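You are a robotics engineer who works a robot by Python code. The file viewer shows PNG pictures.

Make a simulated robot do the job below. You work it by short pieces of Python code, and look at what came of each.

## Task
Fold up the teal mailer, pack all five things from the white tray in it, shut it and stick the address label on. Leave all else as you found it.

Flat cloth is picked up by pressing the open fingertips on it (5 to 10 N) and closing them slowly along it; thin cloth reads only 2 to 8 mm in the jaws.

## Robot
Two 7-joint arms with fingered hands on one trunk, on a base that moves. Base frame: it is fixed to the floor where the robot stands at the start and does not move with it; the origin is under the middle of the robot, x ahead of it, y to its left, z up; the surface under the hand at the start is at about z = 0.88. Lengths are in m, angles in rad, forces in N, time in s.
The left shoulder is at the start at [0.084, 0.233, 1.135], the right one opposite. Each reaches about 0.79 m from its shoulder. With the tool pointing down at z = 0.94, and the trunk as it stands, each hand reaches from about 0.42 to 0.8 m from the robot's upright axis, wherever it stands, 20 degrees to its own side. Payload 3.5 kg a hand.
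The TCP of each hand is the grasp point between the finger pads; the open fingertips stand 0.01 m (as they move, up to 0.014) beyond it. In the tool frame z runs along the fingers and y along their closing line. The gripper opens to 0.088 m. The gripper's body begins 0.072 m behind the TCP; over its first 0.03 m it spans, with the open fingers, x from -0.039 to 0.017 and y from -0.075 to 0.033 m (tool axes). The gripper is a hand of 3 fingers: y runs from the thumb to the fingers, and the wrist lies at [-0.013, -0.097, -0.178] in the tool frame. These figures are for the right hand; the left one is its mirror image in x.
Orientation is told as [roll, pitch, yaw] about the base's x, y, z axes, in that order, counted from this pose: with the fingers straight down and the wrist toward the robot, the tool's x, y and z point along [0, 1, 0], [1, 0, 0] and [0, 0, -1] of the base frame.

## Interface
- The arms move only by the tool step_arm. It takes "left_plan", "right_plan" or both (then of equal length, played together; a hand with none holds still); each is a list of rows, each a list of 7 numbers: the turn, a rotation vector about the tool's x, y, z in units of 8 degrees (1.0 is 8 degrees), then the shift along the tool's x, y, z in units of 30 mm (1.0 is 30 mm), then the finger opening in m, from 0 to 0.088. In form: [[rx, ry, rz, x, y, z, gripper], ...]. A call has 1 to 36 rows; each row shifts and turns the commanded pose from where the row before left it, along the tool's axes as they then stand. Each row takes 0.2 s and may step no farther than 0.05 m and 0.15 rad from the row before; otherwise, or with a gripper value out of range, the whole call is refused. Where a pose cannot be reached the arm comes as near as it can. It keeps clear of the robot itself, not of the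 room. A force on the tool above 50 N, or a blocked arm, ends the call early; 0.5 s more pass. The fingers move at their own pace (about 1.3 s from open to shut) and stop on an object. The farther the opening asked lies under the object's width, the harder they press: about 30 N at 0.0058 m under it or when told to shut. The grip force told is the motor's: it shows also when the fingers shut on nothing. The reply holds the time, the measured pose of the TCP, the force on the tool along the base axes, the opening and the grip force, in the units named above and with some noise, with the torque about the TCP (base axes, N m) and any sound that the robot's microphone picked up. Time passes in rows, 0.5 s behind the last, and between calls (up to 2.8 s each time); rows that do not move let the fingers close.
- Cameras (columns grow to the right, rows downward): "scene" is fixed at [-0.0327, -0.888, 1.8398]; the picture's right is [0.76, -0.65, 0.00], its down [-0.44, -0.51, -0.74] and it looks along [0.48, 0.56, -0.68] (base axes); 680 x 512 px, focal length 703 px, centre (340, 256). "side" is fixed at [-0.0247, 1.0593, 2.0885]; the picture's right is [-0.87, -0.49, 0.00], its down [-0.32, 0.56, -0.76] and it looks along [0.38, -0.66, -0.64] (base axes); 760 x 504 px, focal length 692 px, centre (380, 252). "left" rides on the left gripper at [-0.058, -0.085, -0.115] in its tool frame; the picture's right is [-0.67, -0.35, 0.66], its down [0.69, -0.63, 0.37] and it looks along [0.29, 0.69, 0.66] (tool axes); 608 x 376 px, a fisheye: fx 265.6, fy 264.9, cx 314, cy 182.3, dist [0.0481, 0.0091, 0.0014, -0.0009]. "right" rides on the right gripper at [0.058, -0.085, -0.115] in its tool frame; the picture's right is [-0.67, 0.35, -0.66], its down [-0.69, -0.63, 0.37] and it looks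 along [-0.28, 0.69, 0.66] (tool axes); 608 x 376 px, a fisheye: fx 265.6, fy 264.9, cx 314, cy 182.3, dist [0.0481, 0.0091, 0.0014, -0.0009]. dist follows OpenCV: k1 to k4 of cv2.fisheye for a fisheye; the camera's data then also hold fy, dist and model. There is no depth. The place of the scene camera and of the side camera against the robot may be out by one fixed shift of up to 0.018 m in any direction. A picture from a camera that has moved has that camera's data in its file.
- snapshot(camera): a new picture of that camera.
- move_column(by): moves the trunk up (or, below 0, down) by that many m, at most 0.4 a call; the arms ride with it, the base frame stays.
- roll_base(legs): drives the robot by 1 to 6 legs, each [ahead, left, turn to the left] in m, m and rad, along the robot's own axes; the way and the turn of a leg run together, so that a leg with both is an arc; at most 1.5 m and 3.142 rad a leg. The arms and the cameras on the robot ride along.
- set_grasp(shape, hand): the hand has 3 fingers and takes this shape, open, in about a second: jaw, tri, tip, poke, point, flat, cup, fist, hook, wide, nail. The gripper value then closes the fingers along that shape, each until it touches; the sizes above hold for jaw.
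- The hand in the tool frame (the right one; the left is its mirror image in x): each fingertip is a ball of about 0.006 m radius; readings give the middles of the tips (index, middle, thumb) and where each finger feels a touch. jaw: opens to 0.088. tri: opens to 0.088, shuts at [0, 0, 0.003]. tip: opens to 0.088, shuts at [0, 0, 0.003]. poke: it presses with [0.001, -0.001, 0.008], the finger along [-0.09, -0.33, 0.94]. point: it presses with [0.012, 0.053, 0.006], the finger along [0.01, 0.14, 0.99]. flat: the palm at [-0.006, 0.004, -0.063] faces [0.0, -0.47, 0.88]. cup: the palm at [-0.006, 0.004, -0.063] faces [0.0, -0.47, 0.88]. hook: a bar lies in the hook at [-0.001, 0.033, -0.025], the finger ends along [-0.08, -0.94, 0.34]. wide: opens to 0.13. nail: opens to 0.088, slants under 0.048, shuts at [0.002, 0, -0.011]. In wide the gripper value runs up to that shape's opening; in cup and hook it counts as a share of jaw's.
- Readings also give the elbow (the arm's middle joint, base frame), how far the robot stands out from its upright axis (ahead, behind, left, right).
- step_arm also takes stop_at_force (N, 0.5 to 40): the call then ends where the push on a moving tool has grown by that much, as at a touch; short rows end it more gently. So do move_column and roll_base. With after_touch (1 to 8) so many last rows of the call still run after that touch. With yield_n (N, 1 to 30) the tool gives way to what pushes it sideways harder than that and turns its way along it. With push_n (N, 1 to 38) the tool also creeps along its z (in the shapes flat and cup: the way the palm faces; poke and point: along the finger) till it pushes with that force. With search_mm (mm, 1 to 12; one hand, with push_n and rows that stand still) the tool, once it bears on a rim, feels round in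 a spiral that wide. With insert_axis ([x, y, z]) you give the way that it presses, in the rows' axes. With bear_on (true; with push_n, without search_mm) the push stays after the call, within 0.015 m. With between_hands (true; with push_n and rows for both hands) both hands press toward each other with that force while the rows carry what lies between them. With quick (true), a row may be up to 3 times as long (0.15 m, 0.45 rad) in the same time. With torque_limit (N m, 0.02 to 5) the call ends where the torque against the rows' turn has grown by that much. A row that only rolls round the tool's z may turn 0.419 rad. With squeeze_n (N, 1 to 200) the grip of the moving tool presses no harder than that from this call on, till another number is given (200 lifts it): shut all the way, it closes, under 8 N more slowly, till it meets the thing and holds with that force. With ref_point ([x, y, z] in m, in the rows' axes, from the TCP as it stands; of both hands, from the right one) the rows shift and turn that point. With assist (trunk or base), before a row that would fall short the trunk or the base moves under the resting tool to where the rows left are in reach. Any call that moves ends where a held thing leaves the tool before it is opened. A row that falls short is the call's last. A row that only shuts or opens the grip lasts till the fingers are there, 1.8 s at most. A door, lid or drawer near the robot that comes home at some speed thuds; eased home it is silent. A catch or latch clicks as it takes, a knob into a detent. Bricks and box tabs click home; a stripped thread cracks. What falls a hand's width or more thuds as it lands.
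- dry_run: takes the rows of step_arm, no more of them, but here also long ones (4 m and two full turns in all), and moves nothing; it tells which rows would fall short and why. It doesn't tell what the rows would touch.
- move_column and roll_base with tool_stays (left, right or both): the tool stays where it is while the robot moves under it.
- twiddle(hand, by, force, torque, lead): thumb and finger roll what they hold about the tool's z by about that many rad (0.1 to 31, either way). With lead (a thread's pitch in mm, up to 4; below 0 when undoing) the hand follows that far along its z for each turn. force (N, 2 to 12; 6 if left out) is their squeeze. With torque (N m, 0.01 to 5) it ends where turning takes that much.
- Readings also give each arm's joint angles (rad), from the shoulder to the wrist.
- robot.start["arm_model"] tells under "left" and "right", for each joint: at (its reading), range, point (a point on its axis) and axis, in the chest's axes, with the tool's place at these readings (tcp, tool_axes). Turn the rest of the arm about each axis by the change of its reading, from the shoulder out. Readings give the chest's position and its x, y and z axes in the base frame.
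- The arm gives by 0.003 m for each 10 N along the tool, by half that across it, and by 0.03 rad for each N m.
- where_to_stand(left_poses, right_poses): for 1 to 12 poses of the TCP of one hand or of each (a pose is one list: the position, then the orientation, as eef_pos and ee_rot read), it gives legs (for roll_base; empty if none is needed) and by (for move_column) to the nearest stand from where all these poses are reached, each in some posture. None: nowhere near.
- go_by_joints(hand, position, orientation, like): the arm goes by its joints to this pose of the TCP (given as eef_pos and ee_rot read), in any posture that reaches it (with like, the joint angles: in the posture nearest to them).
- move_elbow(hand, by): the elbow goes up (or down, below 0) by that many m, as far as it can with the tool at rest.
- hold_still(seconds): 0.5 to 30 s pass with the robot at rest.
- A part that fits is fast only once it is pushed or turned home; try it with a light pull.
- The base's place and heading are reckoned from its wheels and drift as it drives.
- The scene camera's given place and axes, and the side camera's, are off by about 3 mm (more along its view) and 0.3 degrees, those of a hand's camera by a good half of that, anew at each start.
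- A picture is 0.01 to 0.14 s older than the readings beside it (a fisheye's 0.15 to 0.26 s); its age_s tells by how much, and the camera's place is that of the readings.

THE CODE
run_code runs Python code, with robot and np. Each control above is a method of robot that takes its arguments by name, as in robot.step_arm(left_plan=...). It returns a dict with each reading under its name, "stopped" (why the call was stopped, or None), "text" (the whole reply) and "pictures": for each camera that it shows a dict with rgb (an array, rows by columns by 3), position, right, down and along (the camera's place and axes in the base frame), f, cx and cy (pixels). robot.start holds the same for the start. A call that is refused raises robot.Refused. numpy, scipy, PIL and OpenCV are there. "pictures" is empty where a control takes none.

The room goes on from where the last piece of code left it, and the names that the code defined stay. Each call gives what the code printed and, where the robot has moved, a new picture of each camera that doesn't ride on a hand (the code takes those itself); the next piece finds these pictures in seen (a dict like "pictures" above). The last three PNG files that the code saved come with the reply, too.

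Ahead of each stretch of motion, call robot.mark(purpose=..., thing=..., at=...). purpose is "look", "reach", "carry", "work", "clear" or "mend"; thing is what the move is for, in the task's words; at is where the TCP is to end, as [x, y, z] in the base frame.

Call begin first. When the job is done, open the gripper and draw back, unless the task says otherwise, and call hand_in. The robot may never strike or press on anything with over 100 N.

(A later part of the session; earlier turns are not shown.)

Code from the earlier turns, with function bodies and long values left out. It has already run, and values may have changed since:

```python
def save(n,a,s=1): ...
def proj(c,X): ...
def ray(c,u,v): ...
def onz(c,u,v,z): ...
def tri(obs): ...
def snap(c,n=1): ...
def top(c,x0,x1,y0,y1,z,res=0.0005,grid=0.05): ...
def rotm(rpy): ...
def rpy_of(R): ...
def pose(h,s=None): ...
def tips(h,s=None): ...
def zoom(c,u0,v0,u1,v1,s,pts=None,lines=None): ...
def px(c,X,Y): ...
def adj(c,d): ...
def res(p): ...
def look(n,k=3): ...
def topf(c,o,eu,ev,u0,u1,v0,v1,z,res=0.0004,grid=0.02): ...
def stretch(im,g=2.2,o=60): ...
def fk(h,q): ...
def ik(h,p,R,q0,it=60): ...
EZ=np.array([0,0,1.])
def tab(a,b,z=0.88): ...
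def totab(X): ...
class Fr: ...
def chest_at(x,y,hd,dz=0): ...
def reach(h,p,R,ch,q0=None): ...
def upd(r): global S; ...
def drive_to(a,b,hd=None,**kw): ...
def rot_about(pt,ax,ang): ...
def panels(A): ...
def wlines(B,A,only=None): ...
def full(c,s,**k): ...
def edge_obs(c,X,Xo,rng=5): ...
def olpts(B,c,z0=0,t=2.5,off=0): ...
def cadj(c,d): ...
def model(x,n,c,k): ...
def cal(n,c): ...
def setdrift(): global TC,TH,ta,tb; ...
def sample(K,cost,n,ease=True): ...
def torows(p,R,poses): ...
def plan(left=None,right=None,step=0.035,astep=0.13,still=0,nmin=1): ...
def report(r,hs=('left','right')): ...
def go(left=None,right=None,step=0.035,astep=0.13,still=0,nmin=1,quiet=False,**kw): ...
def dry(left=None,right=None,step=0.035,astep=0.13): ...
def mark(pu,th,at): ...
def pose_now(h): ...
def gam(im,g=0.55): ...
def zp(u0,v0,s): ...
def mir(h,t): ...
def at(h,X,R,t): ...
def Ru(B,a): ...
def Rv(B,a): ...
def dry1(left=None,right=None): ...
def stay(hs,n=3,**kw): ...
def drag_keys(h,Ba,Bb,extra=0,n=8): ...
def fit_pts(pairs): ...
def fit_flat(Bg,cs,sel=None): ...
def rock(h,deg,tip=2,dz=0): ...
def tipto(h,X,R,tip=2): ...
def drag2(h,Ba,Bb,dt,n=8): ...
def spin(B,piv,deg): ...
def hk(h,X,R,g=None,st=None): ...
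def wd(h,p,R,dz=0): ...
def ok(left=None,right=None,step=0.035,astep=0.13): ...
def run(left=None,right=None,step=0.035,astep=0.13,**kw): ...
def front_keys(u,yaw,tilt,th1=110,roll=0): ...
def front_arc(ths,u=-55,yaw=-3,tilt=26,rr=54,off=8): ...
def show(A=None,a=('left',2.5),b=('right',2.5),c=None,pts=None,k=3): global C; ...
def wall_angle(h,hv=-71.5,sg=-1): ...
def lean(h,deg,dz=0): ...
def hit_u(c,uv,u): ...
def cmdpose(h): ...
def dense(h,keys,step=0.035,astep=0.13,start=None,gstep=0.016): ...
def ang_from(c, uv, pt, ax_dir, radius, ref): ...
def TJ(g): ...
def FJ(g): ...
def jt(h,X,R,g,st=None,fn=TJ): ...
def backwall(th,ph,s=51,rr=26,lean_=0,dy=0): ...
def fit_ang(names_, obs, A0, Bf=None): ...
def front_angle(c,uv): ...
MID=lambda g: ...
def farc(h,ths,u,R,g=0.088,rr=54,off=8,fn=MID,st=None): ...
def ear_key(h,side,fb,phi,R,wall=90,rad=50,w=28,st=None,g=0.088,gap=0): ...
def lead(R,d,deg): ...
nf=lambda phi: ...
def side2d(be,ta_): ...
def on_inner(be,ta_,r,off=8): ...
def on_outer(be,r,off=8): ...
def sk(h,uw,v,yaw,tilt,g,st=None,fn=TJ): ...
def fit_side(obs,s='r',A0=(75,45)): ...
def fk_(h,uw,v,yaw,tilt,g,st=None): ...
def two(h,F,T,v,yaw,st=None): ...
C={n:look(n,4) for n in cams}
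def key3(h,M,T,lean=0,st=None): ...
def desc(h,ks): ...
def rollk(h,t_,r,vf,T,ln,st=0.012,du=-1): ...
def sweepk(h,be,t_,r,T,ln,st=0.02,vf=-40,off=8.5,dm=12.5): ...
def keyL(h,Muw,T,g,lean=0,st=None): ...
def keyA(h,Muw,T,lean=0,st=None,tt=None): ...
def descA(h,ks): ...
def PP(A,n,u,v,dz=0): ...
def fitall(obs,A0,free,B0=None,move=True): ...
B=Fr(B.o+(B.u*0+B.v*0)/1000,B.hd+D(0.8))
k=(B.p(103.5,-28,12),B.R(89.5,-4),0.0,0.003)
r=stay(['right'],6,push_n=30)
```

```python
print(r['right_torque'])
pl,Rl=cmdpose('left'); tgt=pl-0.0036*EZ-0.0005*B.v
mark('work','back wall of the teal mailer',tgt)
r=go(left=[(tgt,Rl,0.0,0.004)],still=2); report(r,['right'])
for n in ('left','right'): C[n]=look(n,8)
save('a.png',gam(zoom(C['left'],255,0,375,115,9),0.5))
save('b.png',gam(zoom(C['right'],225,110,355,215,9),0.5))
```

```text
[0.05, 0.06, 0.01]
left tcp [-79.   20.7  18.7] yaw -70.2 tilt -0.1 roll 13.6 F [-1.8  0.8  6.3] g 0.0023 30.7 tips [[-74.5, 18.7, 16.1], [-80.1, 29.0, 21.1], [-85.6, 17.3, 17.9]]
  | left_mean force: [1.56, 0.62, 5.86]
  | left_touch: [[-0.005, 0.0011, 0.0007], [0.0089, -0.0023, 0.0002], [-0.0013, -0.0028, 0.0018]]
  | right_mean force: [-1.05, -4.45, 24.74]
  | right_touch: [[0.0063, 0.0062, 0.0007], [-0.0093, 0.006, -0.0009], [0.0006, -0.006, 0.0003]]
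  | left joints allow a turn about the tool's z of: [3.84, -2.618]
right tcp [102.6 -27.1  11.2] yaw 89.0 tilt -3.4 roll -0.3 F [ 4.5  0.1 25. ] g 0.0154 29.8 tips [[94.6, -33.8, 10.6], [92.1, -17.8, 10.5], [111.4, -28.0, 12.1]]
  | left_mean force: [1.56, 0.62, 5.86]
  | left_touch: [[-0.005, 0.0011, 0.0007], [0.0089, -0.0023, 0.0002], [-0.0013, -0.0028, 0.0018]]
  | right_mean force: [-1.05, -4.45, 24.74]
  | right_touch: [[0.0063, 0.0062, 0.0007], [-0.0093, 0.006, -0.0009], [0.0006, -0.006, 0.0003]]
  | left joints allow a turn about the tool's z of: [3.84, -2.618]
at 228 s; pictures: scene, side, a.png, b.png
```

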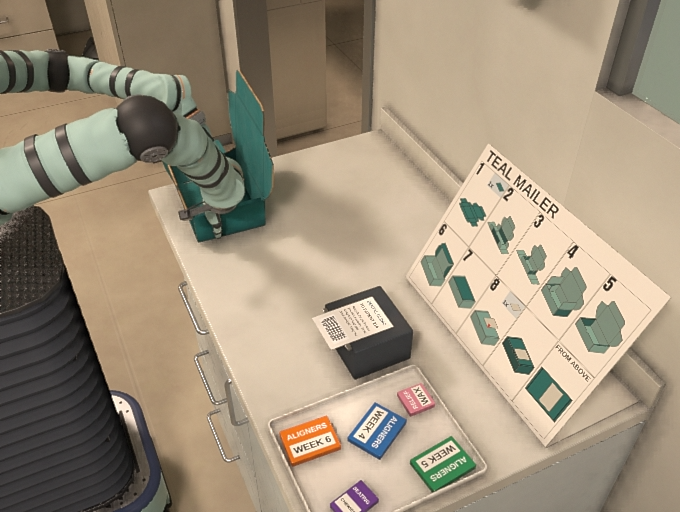

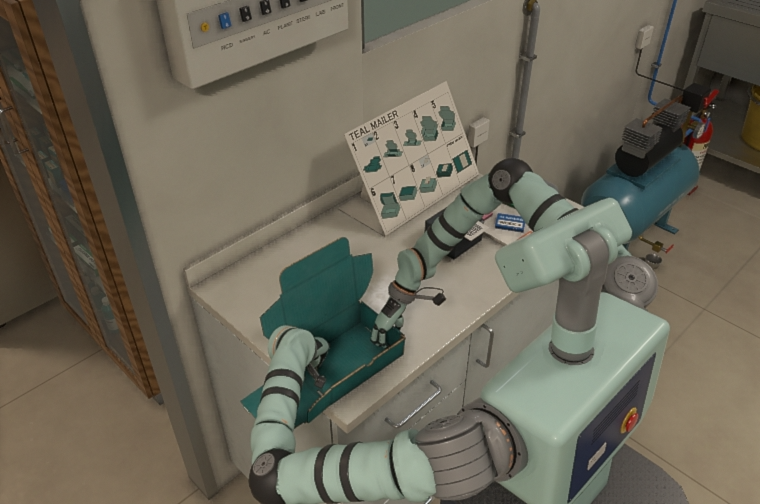

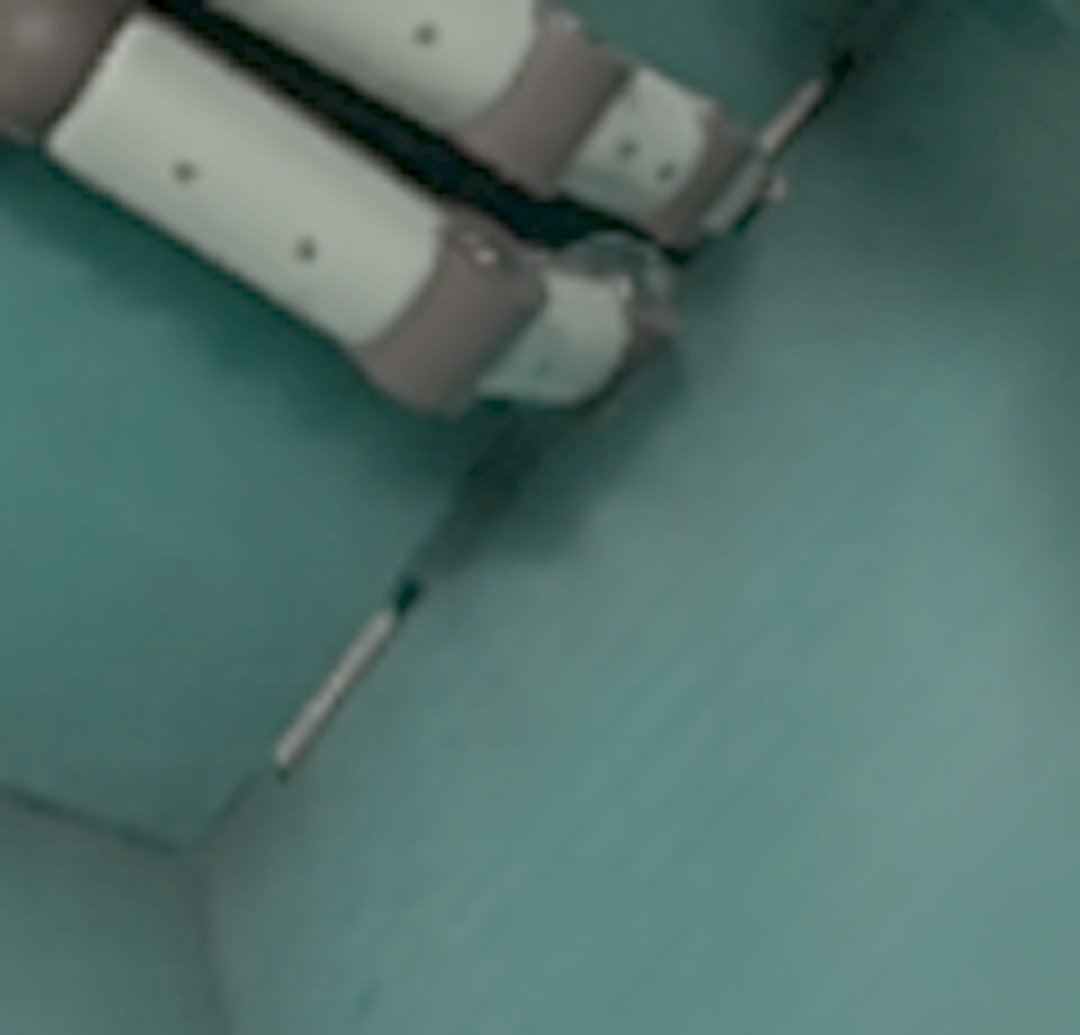

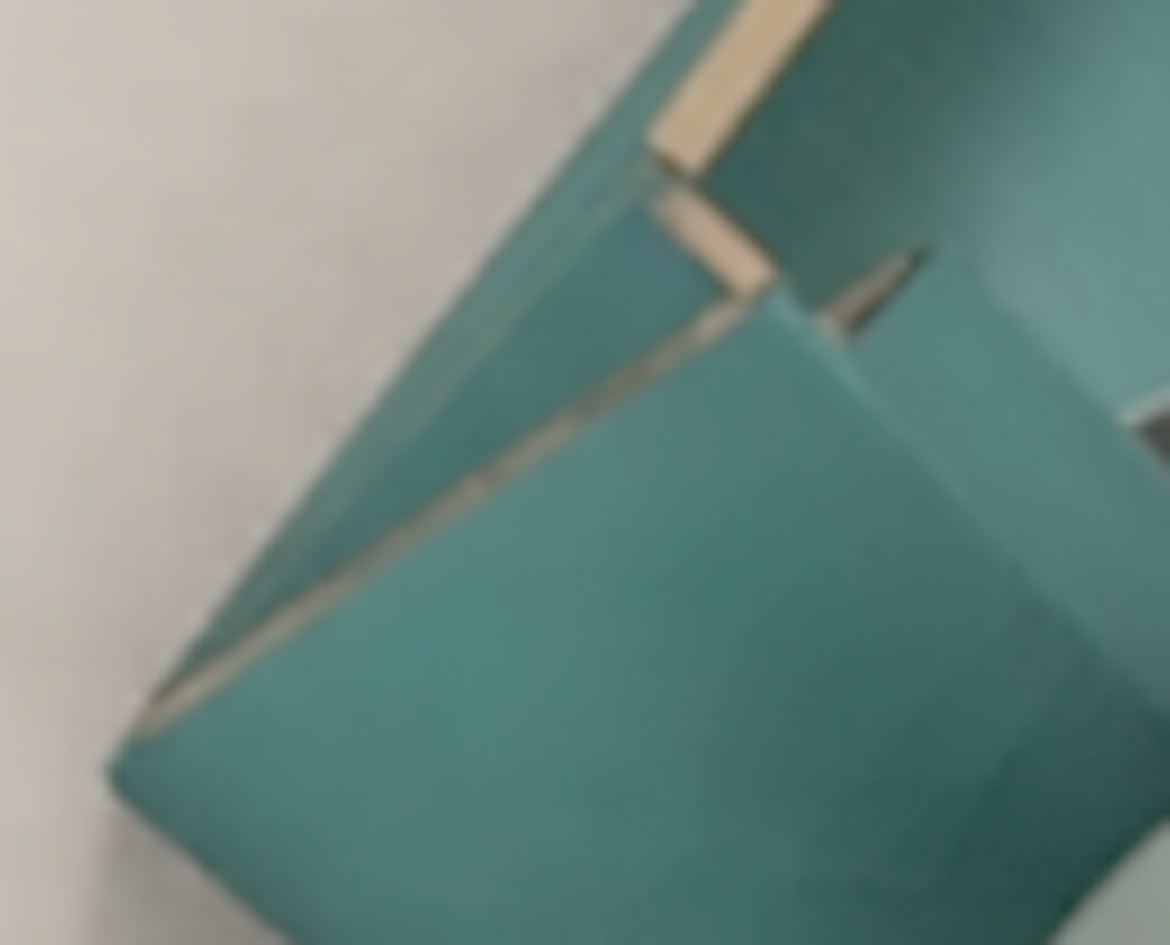

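```python
R1=B.R(89.3,0,-10); R2=B.R(89.3,4,-20); print(R2[:,2]@B.v)
ks=[(B.p(103,-25.5,11.5),R1,0.0,0.005),(B.p(103.3,-24.5,14.5),R2,0.0,0.005)]
mark('work','top of the right side wall of the teal mailer',ks[-1][0])
r=run(right=ks,astep=0.07,still=2,squeeze_n=6); report(r,['left']); print(r['right_torque'])
for n in ('left','right','side'): C[n]=look(n,5)
save('a.png',gam(zoom(C['left'],200,0,375,125,7),0.5))
save('b.png',gam(full(C['right'],2.2),0.6))
save('c.png',gam(zoom(C['side'],340,285,420,365,13),0.5))
```

```text
0.3427954382972106
right tcp [103.5 -24.9  14. ] yaw 89.2 tilt 3.6 roll -19.7 F [-1.  -1.1  5. ] g 0.0154 5.9 tips [[90.8, -28.3, 10.0], [89.0, -15.8, 15.7], [114.6, -23.6, 11.0]]
  | left_mean force: [-0.69, 0.64, 4.2]
  | left_touch: [[-0.0053, 0.0, 0.002], [0.0097, -0.0018, 0.0], [-0.0003, -0.0032, 0.0017]]
  | right_mean force: [-1.14, 1.62, 5.11]
  | right_touch: [[0.0066, 0.0106, 0.0069], [-0.0093, 0.0089, 0.0035], [0.0012, -0.0063, 0.0015]]
  | right joints allow a turn about the tool's z of: [2.793, -2.618]
left tcp [-80.   20.9  16.5] yaw -70.3 tilt -0.2 roll 13.4 F [-0.3 -1.   4.1] g 0.0027 29.6 tips [[-75.5, 19.0, 13.9], [-81.0, 29.2, 18.9], [-86.5, 17.6, 15.7]]
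  | left_mean force: [-0.69, 0.64, 4.2]
  | left_touch: [[-0.0053, 0.0, 0.002], [0.0097, -0.0018, 0.0], [-0.0003, -0.0032, 0.0017]]
  | right_mean force: [-1.14, 1.62, 5.11]
  | right_touch: [[0.0066, 0.0106, 0.0069], [-0.0093, 0.0089, 0.0035], [0.0012, -0.0063, 0.0015]]
  | right joints allow a turn about the tool's z of: [2.793, -2.618]
[0.1, 0.0, 0.01]
at 230 s; pictures: scene, side, a.png, b.png, c.png
```

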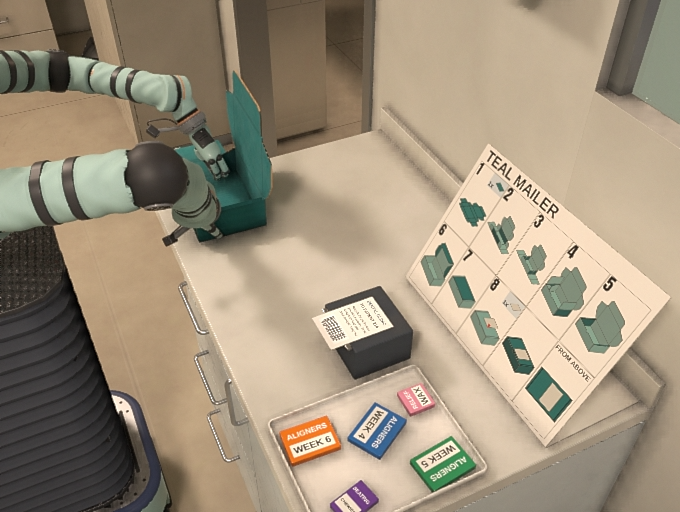

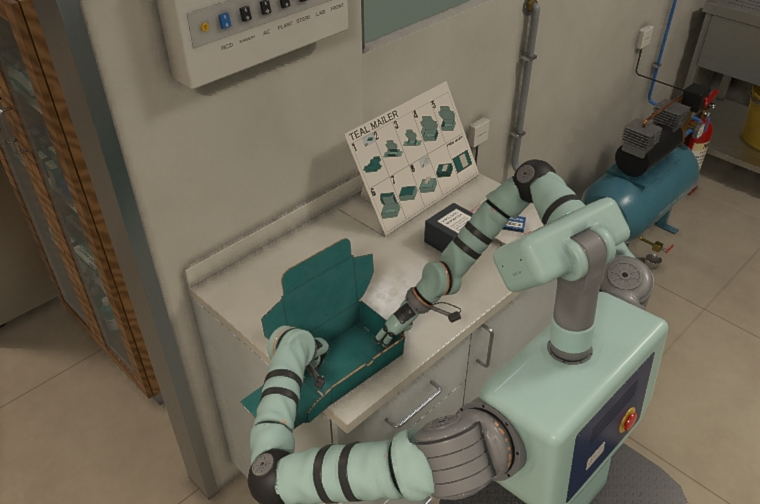

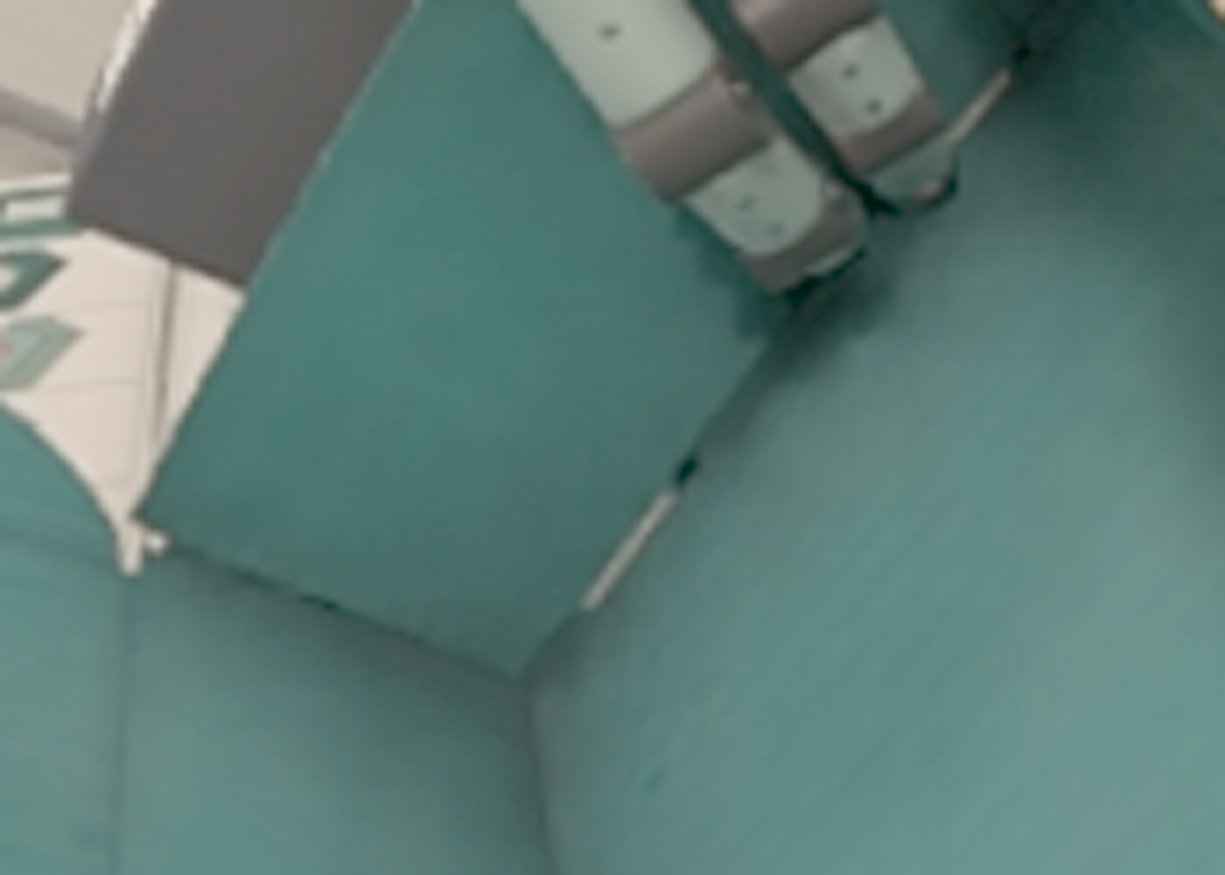

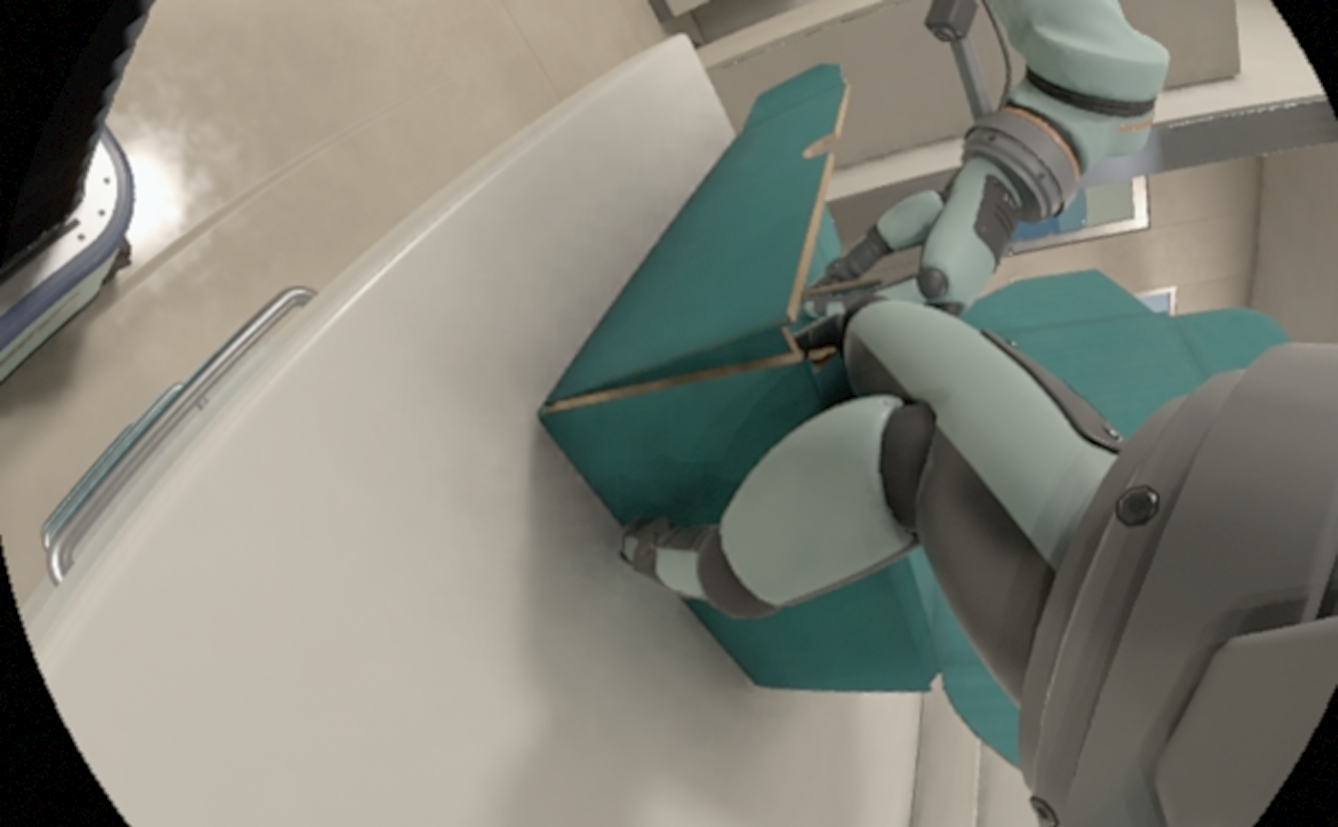

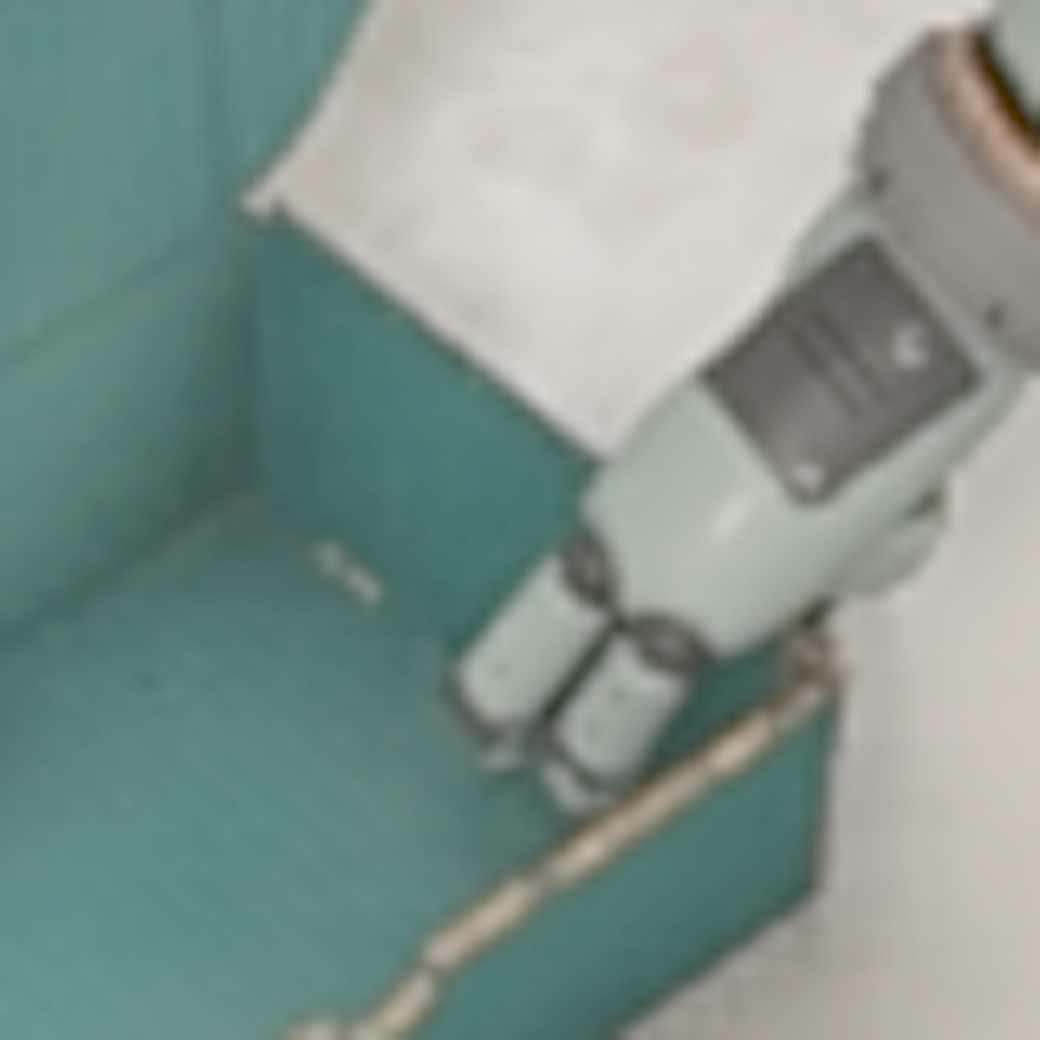

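```python
R2=B.R(89.3,6,-32)
ks=[(B.p(103.3,-23,16.5),R2,0.0,0.005)]
mark('work','top of the right side wall of the teal mailer',ks[-1][0])
r=run(right=ks,astep=0.06,still=2,squeeze_n=9); print(r['right_torque'])
def tq(h,r):
    T=np.array(r[h+'_torque']); F=np.array(r.get(h+'_mean force',r[h+'_ft_force'])); M=np.stack([B.u,B.v,EZ]); return (M@F).round(1),(M@T).round(2)
print(tq('right',r))
for n in ('left','right','side'): C[n]=look(n,5)
save('a.png',gam(zoom(C['left'],200,0,375,125,7),0.5))
save('b.png',gam(full(C['right'],2.2),0.6))
save('c.png',gam(zoom(C['side'],340,285,420,365,13),0.5))
```

```text
right tcp [104.8 -22.9  16.1] yaw 89.6 tilt 6.4 roll -31.6 F [ 1.4  0.1 -0.8] g 0.0148 9.0 tips [[94.0, -26.4, 13.0], [92.9, -13.7, 19.8], [114.0, -22.1, 12.5]]
  | left_mean force: [-0.33, 0.5, 4.49]
  | left_touch: [[-0.0049, 0.0002, 0.0023], [0.0088, -0.0018, 0.0], [-0.0004, -0.0039, 0.0011]]
  | right_mean force: [-0.34, -0.41, -0.18]
  | right_touch: [[0.0047, 0.0055, 0.0029], [-0.0102, 0.0071, 0.0026], [0.002, -0.0063, 0.0021]]
  | right joints allow a turn about the tool's z of: [2.793, -2.094]
[0.01, 0.25, -0.1]
(array([ 0.5, -0.2, -0.2]), array([-0.24, -0.08, -0.1 ]))
at 232 s; pictures: scene, side, a.png, b.png, c.png
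```

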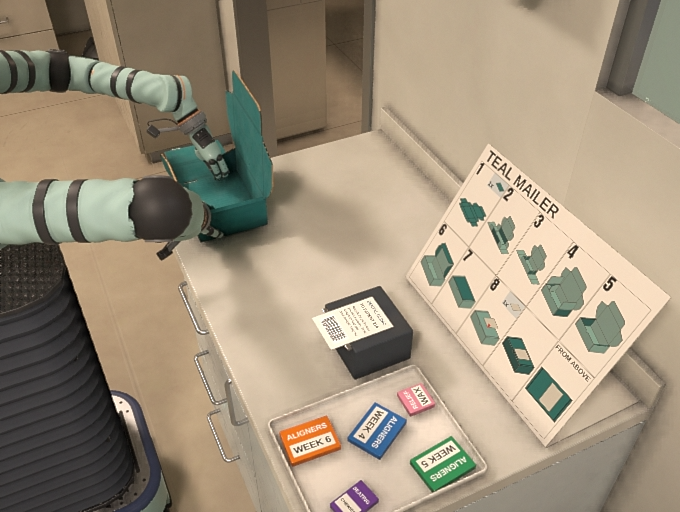

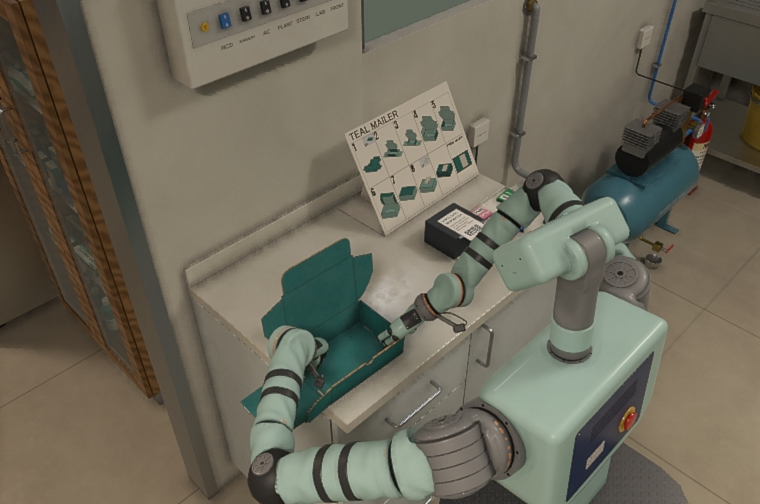

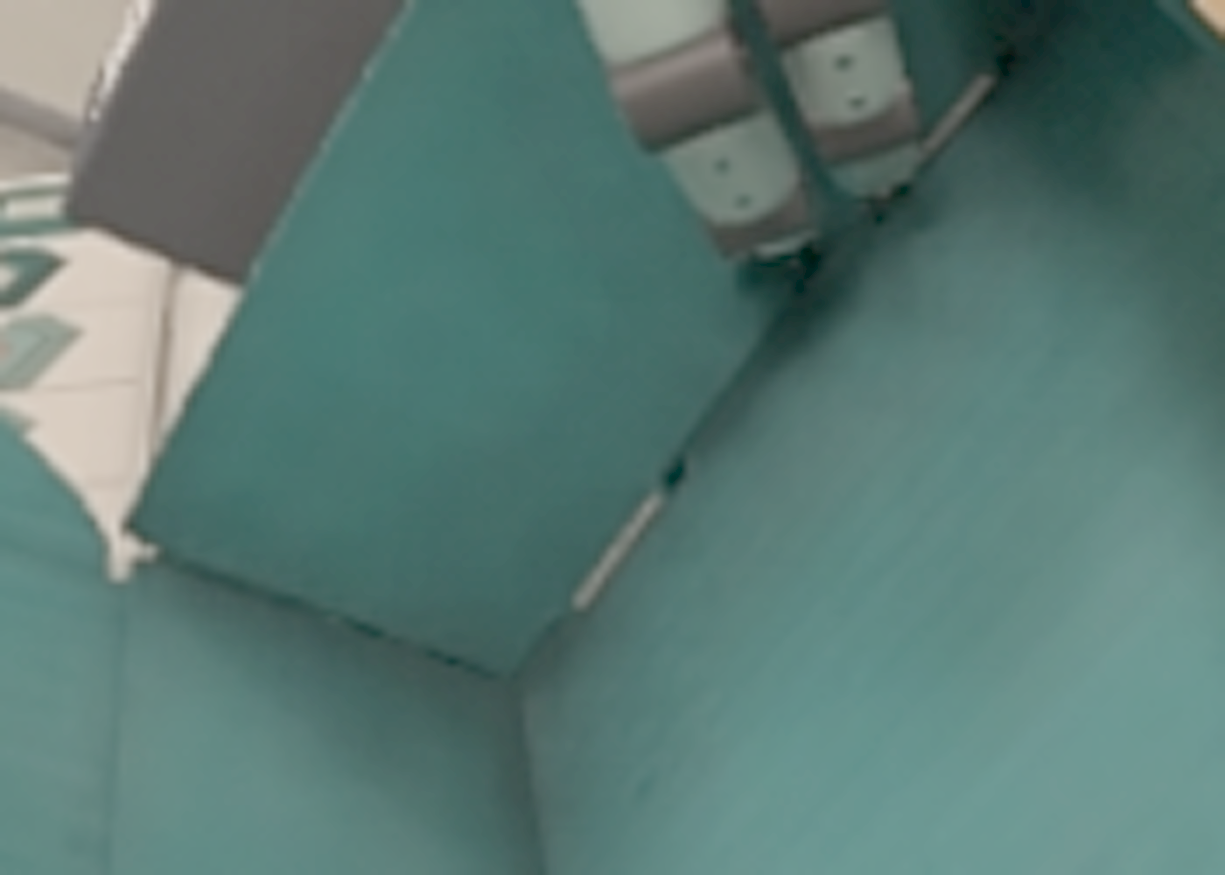

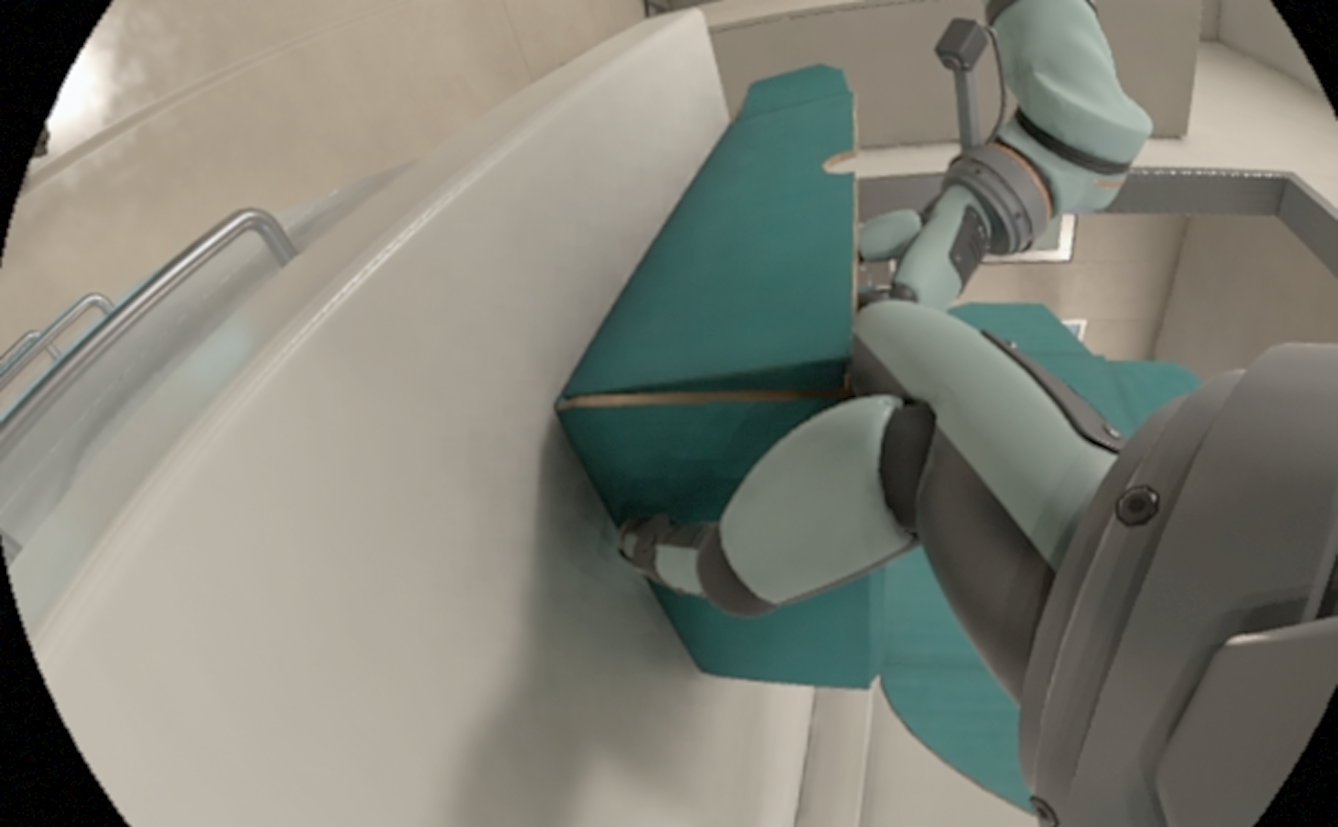

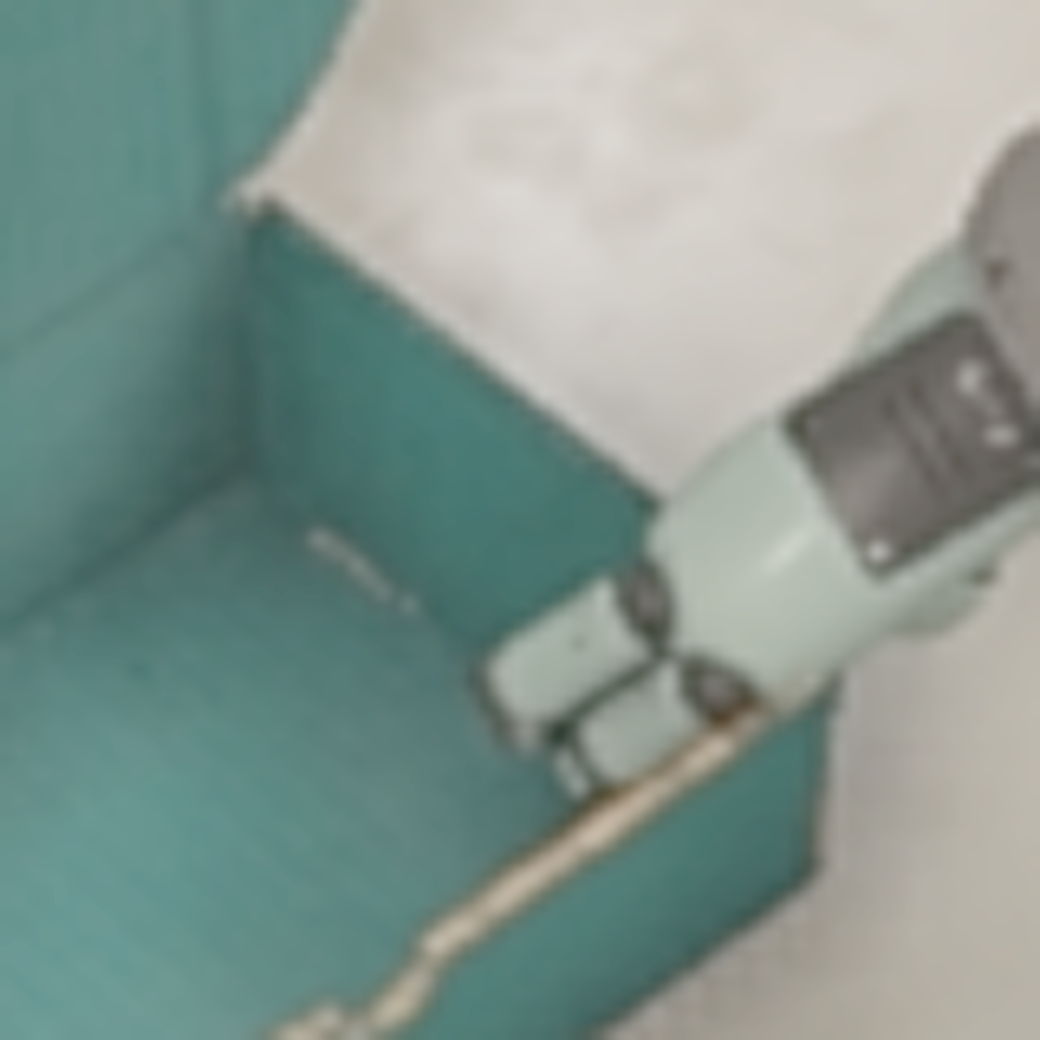

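```python
p,R=pose('right'); tgt=p-0.009*EZ-0.0015*B.u
mark('work','top of the right side wall of the teal mailer',tgt)
r=go(right=[(tgt,R,0.0,0.003)],still=2,stop_at_force=28); print(tq('right',r))
for n in ('left','right','side'): C[n]=look(n,5)
save('a.png',gam(zoom(C['left'],200,0,375,125,7),0.5))
save('b.png',gam(full(C['right'],2.2),0.6))
save('c.png',gam(zoom(C['side'],340,285,420,365,13),0.5))
```

```text
right tcp [103.8 -22.6  14.1] yaw 89.4 tilt 6.5 roll -31.2 F [ 5.2  0.7 16.2] g 0.0151 9.0 tips [[94.7, -25.2, 11.8], [93.5, -14.0, 17.9], [114.8, -22.0, 10.9]]
  | left_mean force: [1.14, 0.89, 4.21]
  | left_touch: [[-0.0049, -0.0001, 0.0016], [0.0104, -0.0023, -0.0009], [0.0002, -0.0043, 0.0013]]
  | right_mean force: [-2.13, -5.15, 16.6]
  | right_touch: [[0.0048, 0.0063, 0.0026], [-0.01, 0.0054, 0.0026], [0.0005, -0.0066, 0.002]]
  | right joints allow a turn about the tool's z of: [2.793, -2.094]
(array([ 5.6, -0.2, 16.6]), array([-0.67,  0.08, -0.05]))
at 234 s; pictures: scene, side, a.png, b.png, c.png
```

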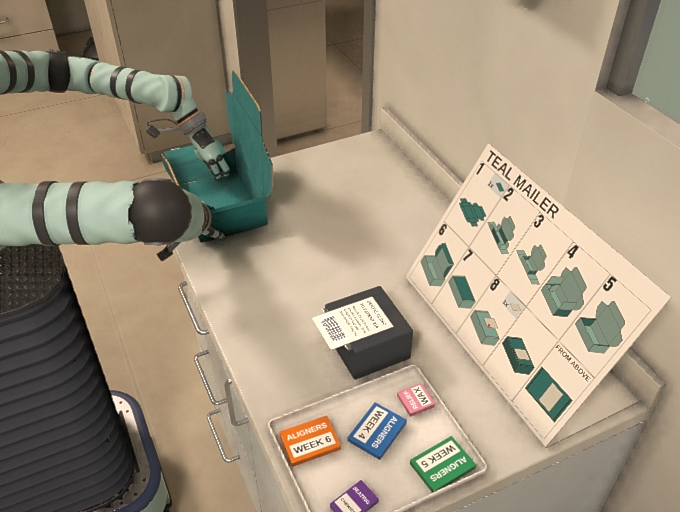

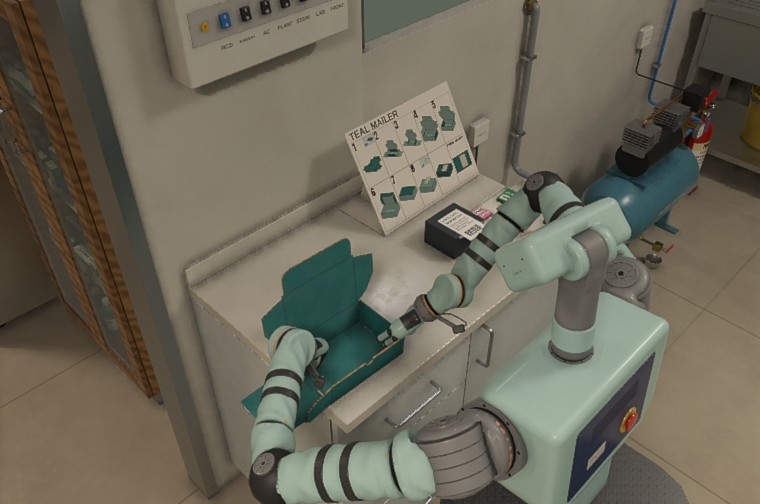

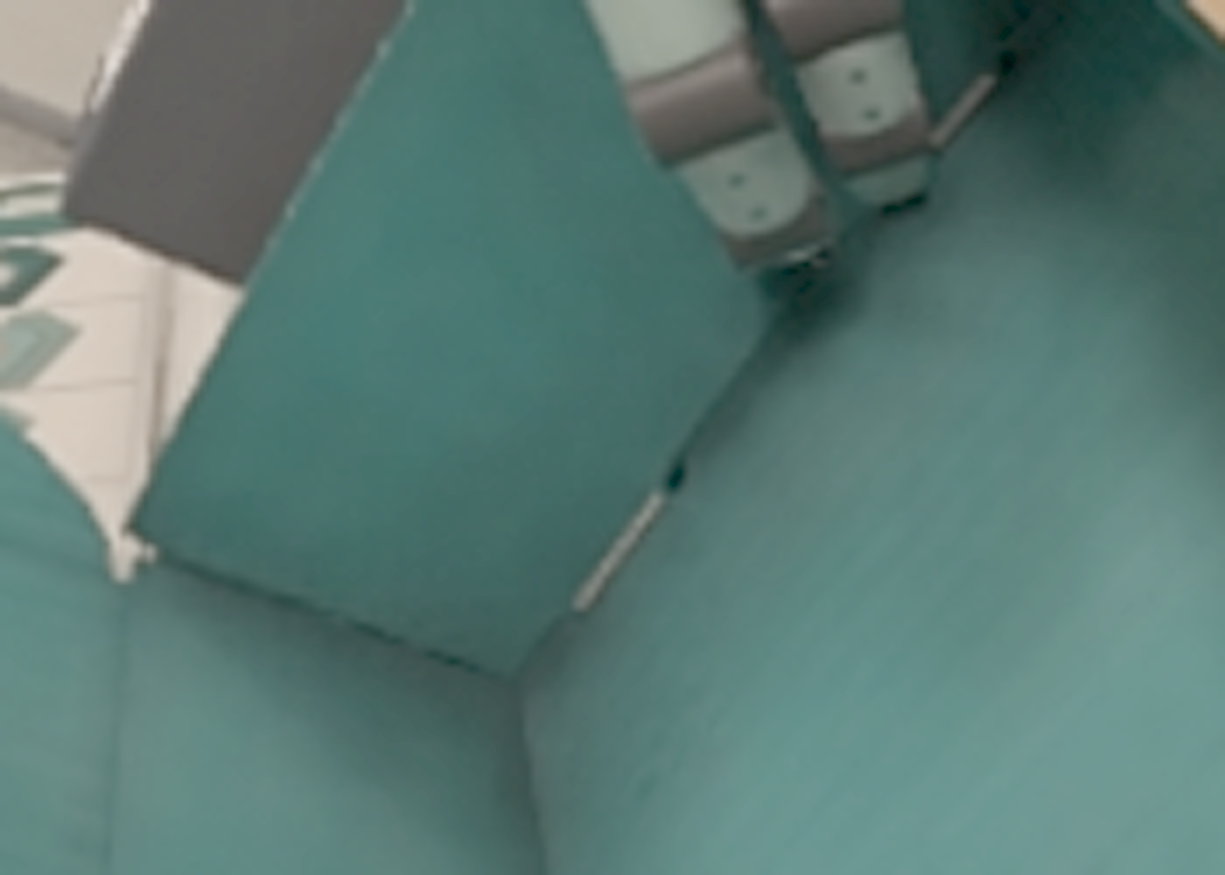

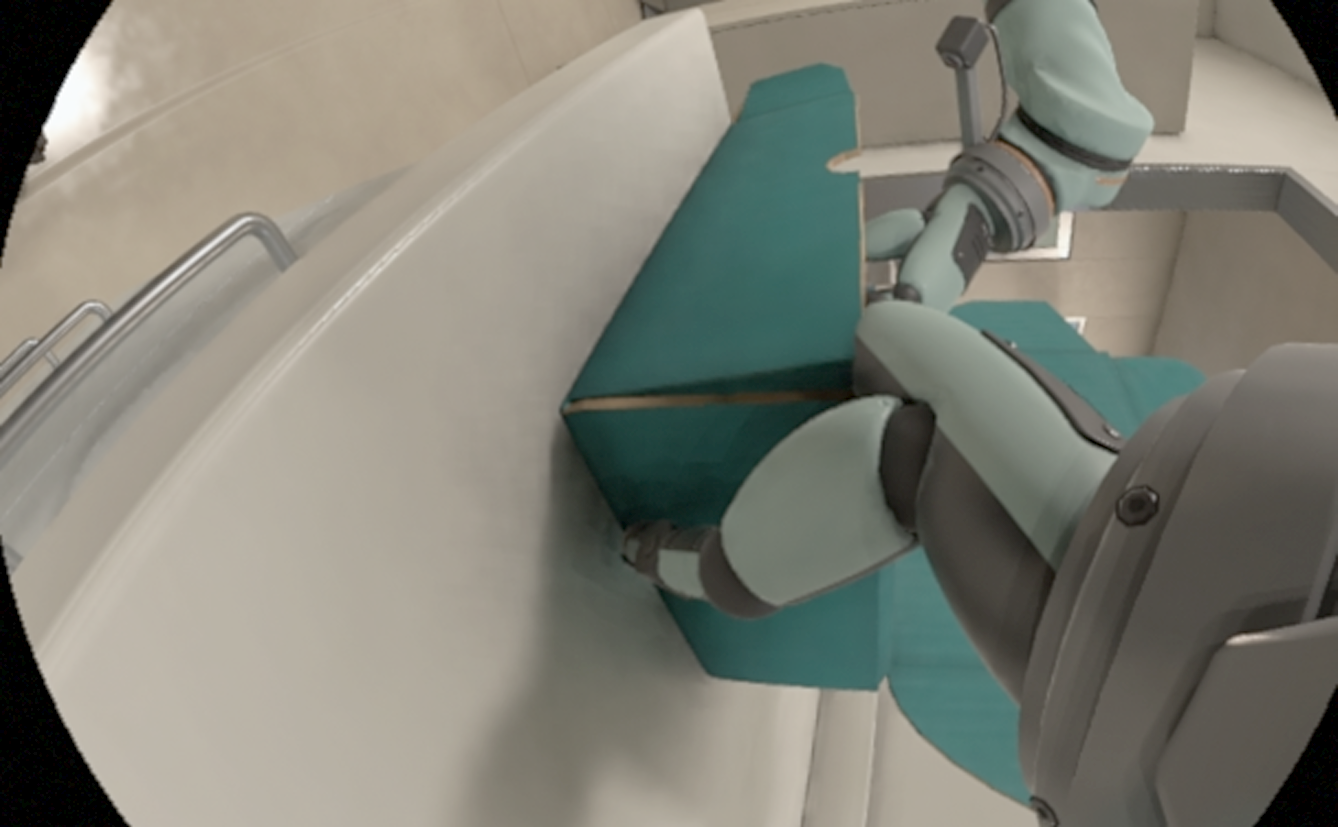

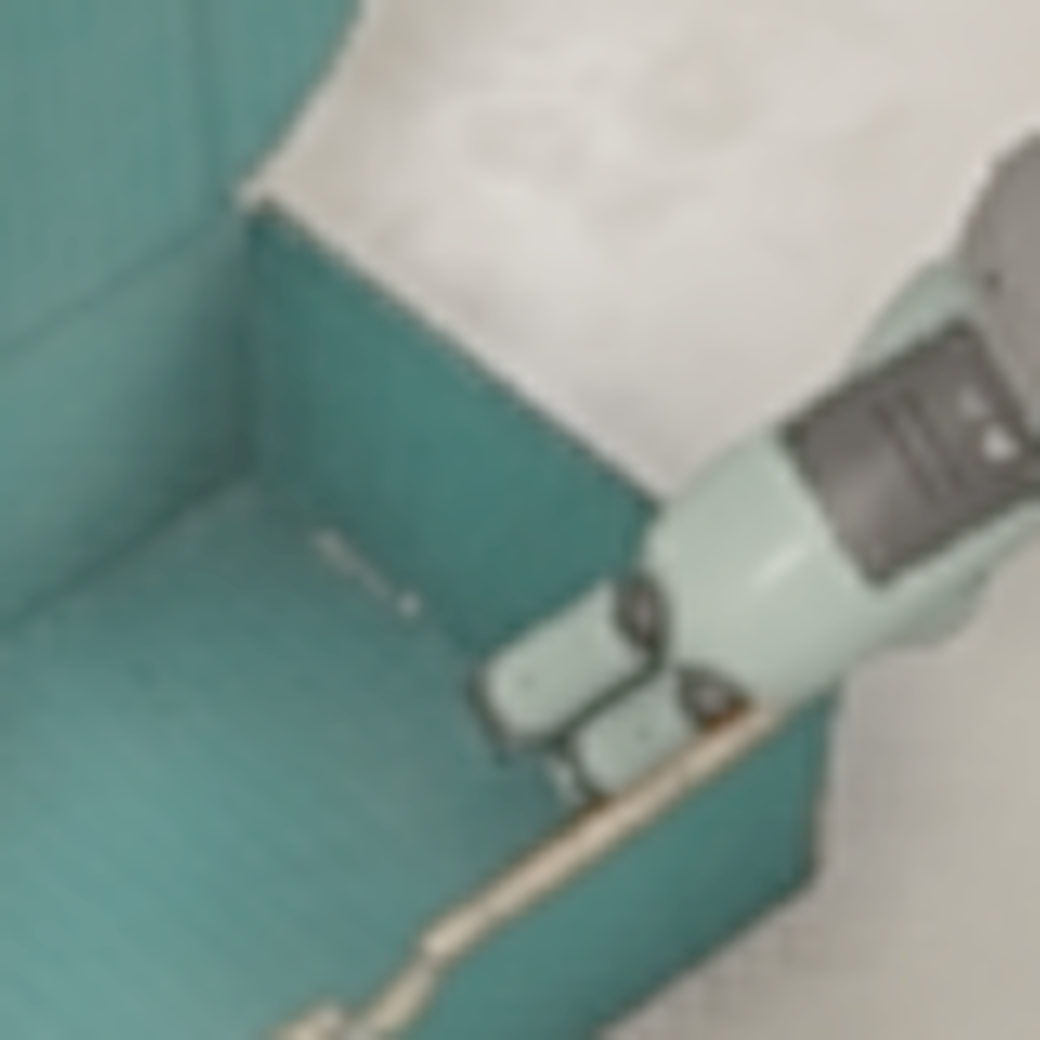

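```python
p,R=cmdpose('right'); tgt=p-0.004*EZ+0.0005*B.u
mark('work','top of the right side wall of the teal mailer',tgt)
r=go(right=[(tgt,R,0.0,0.002)],still=3,squeeze_n=200); print(tq('right',r))
for n in ('left','right','side'): C[n]=look(n,5)
save('a.png',gam(zoom(C['left'],200,0,375,125,7),0.5))
save('b.png',gam(full(C['right'],2.2),0.6))
save('c.png',gam(zoom(C['side'],340,285,420,365,13),0.5))
```

```text
right tcp [104.2 -21.7  11.2] yaw 89.2 tilt 6.2 roll -30.8 F [ 9.  -0.9 23.4] g 0.0102 30.2 tips [[98.0, -24.1, 9.3], [96.8, -13.7, 16.3], [113.4, -20.1, 9.6]]
  | left_mean force: [1.16, 1.72, 3.5]
  | left_touch: [[-0.0047, 0.001, 0.0017], [0.0081, -0.002, -0.0003], [-0.0003, -0.0042, 0.0022]]
  | right_mean force: [-3.74, -7.93, 22.24]
  | right_touch: [[0.0029, 0.0034, 0.0011], [-0.009, 0.0051, 0.0005], [-0.0017, -0.0057, 0.0011]]
  | right joints allow a turn about the tool's z of: [2.793, -2.094]
(array([ 8.7, -0.7, 22.2]), array([-0.9 , -0.04, -0.19]))
at 236 s; pictures: scene, side, a.png, b.png, c.png
```

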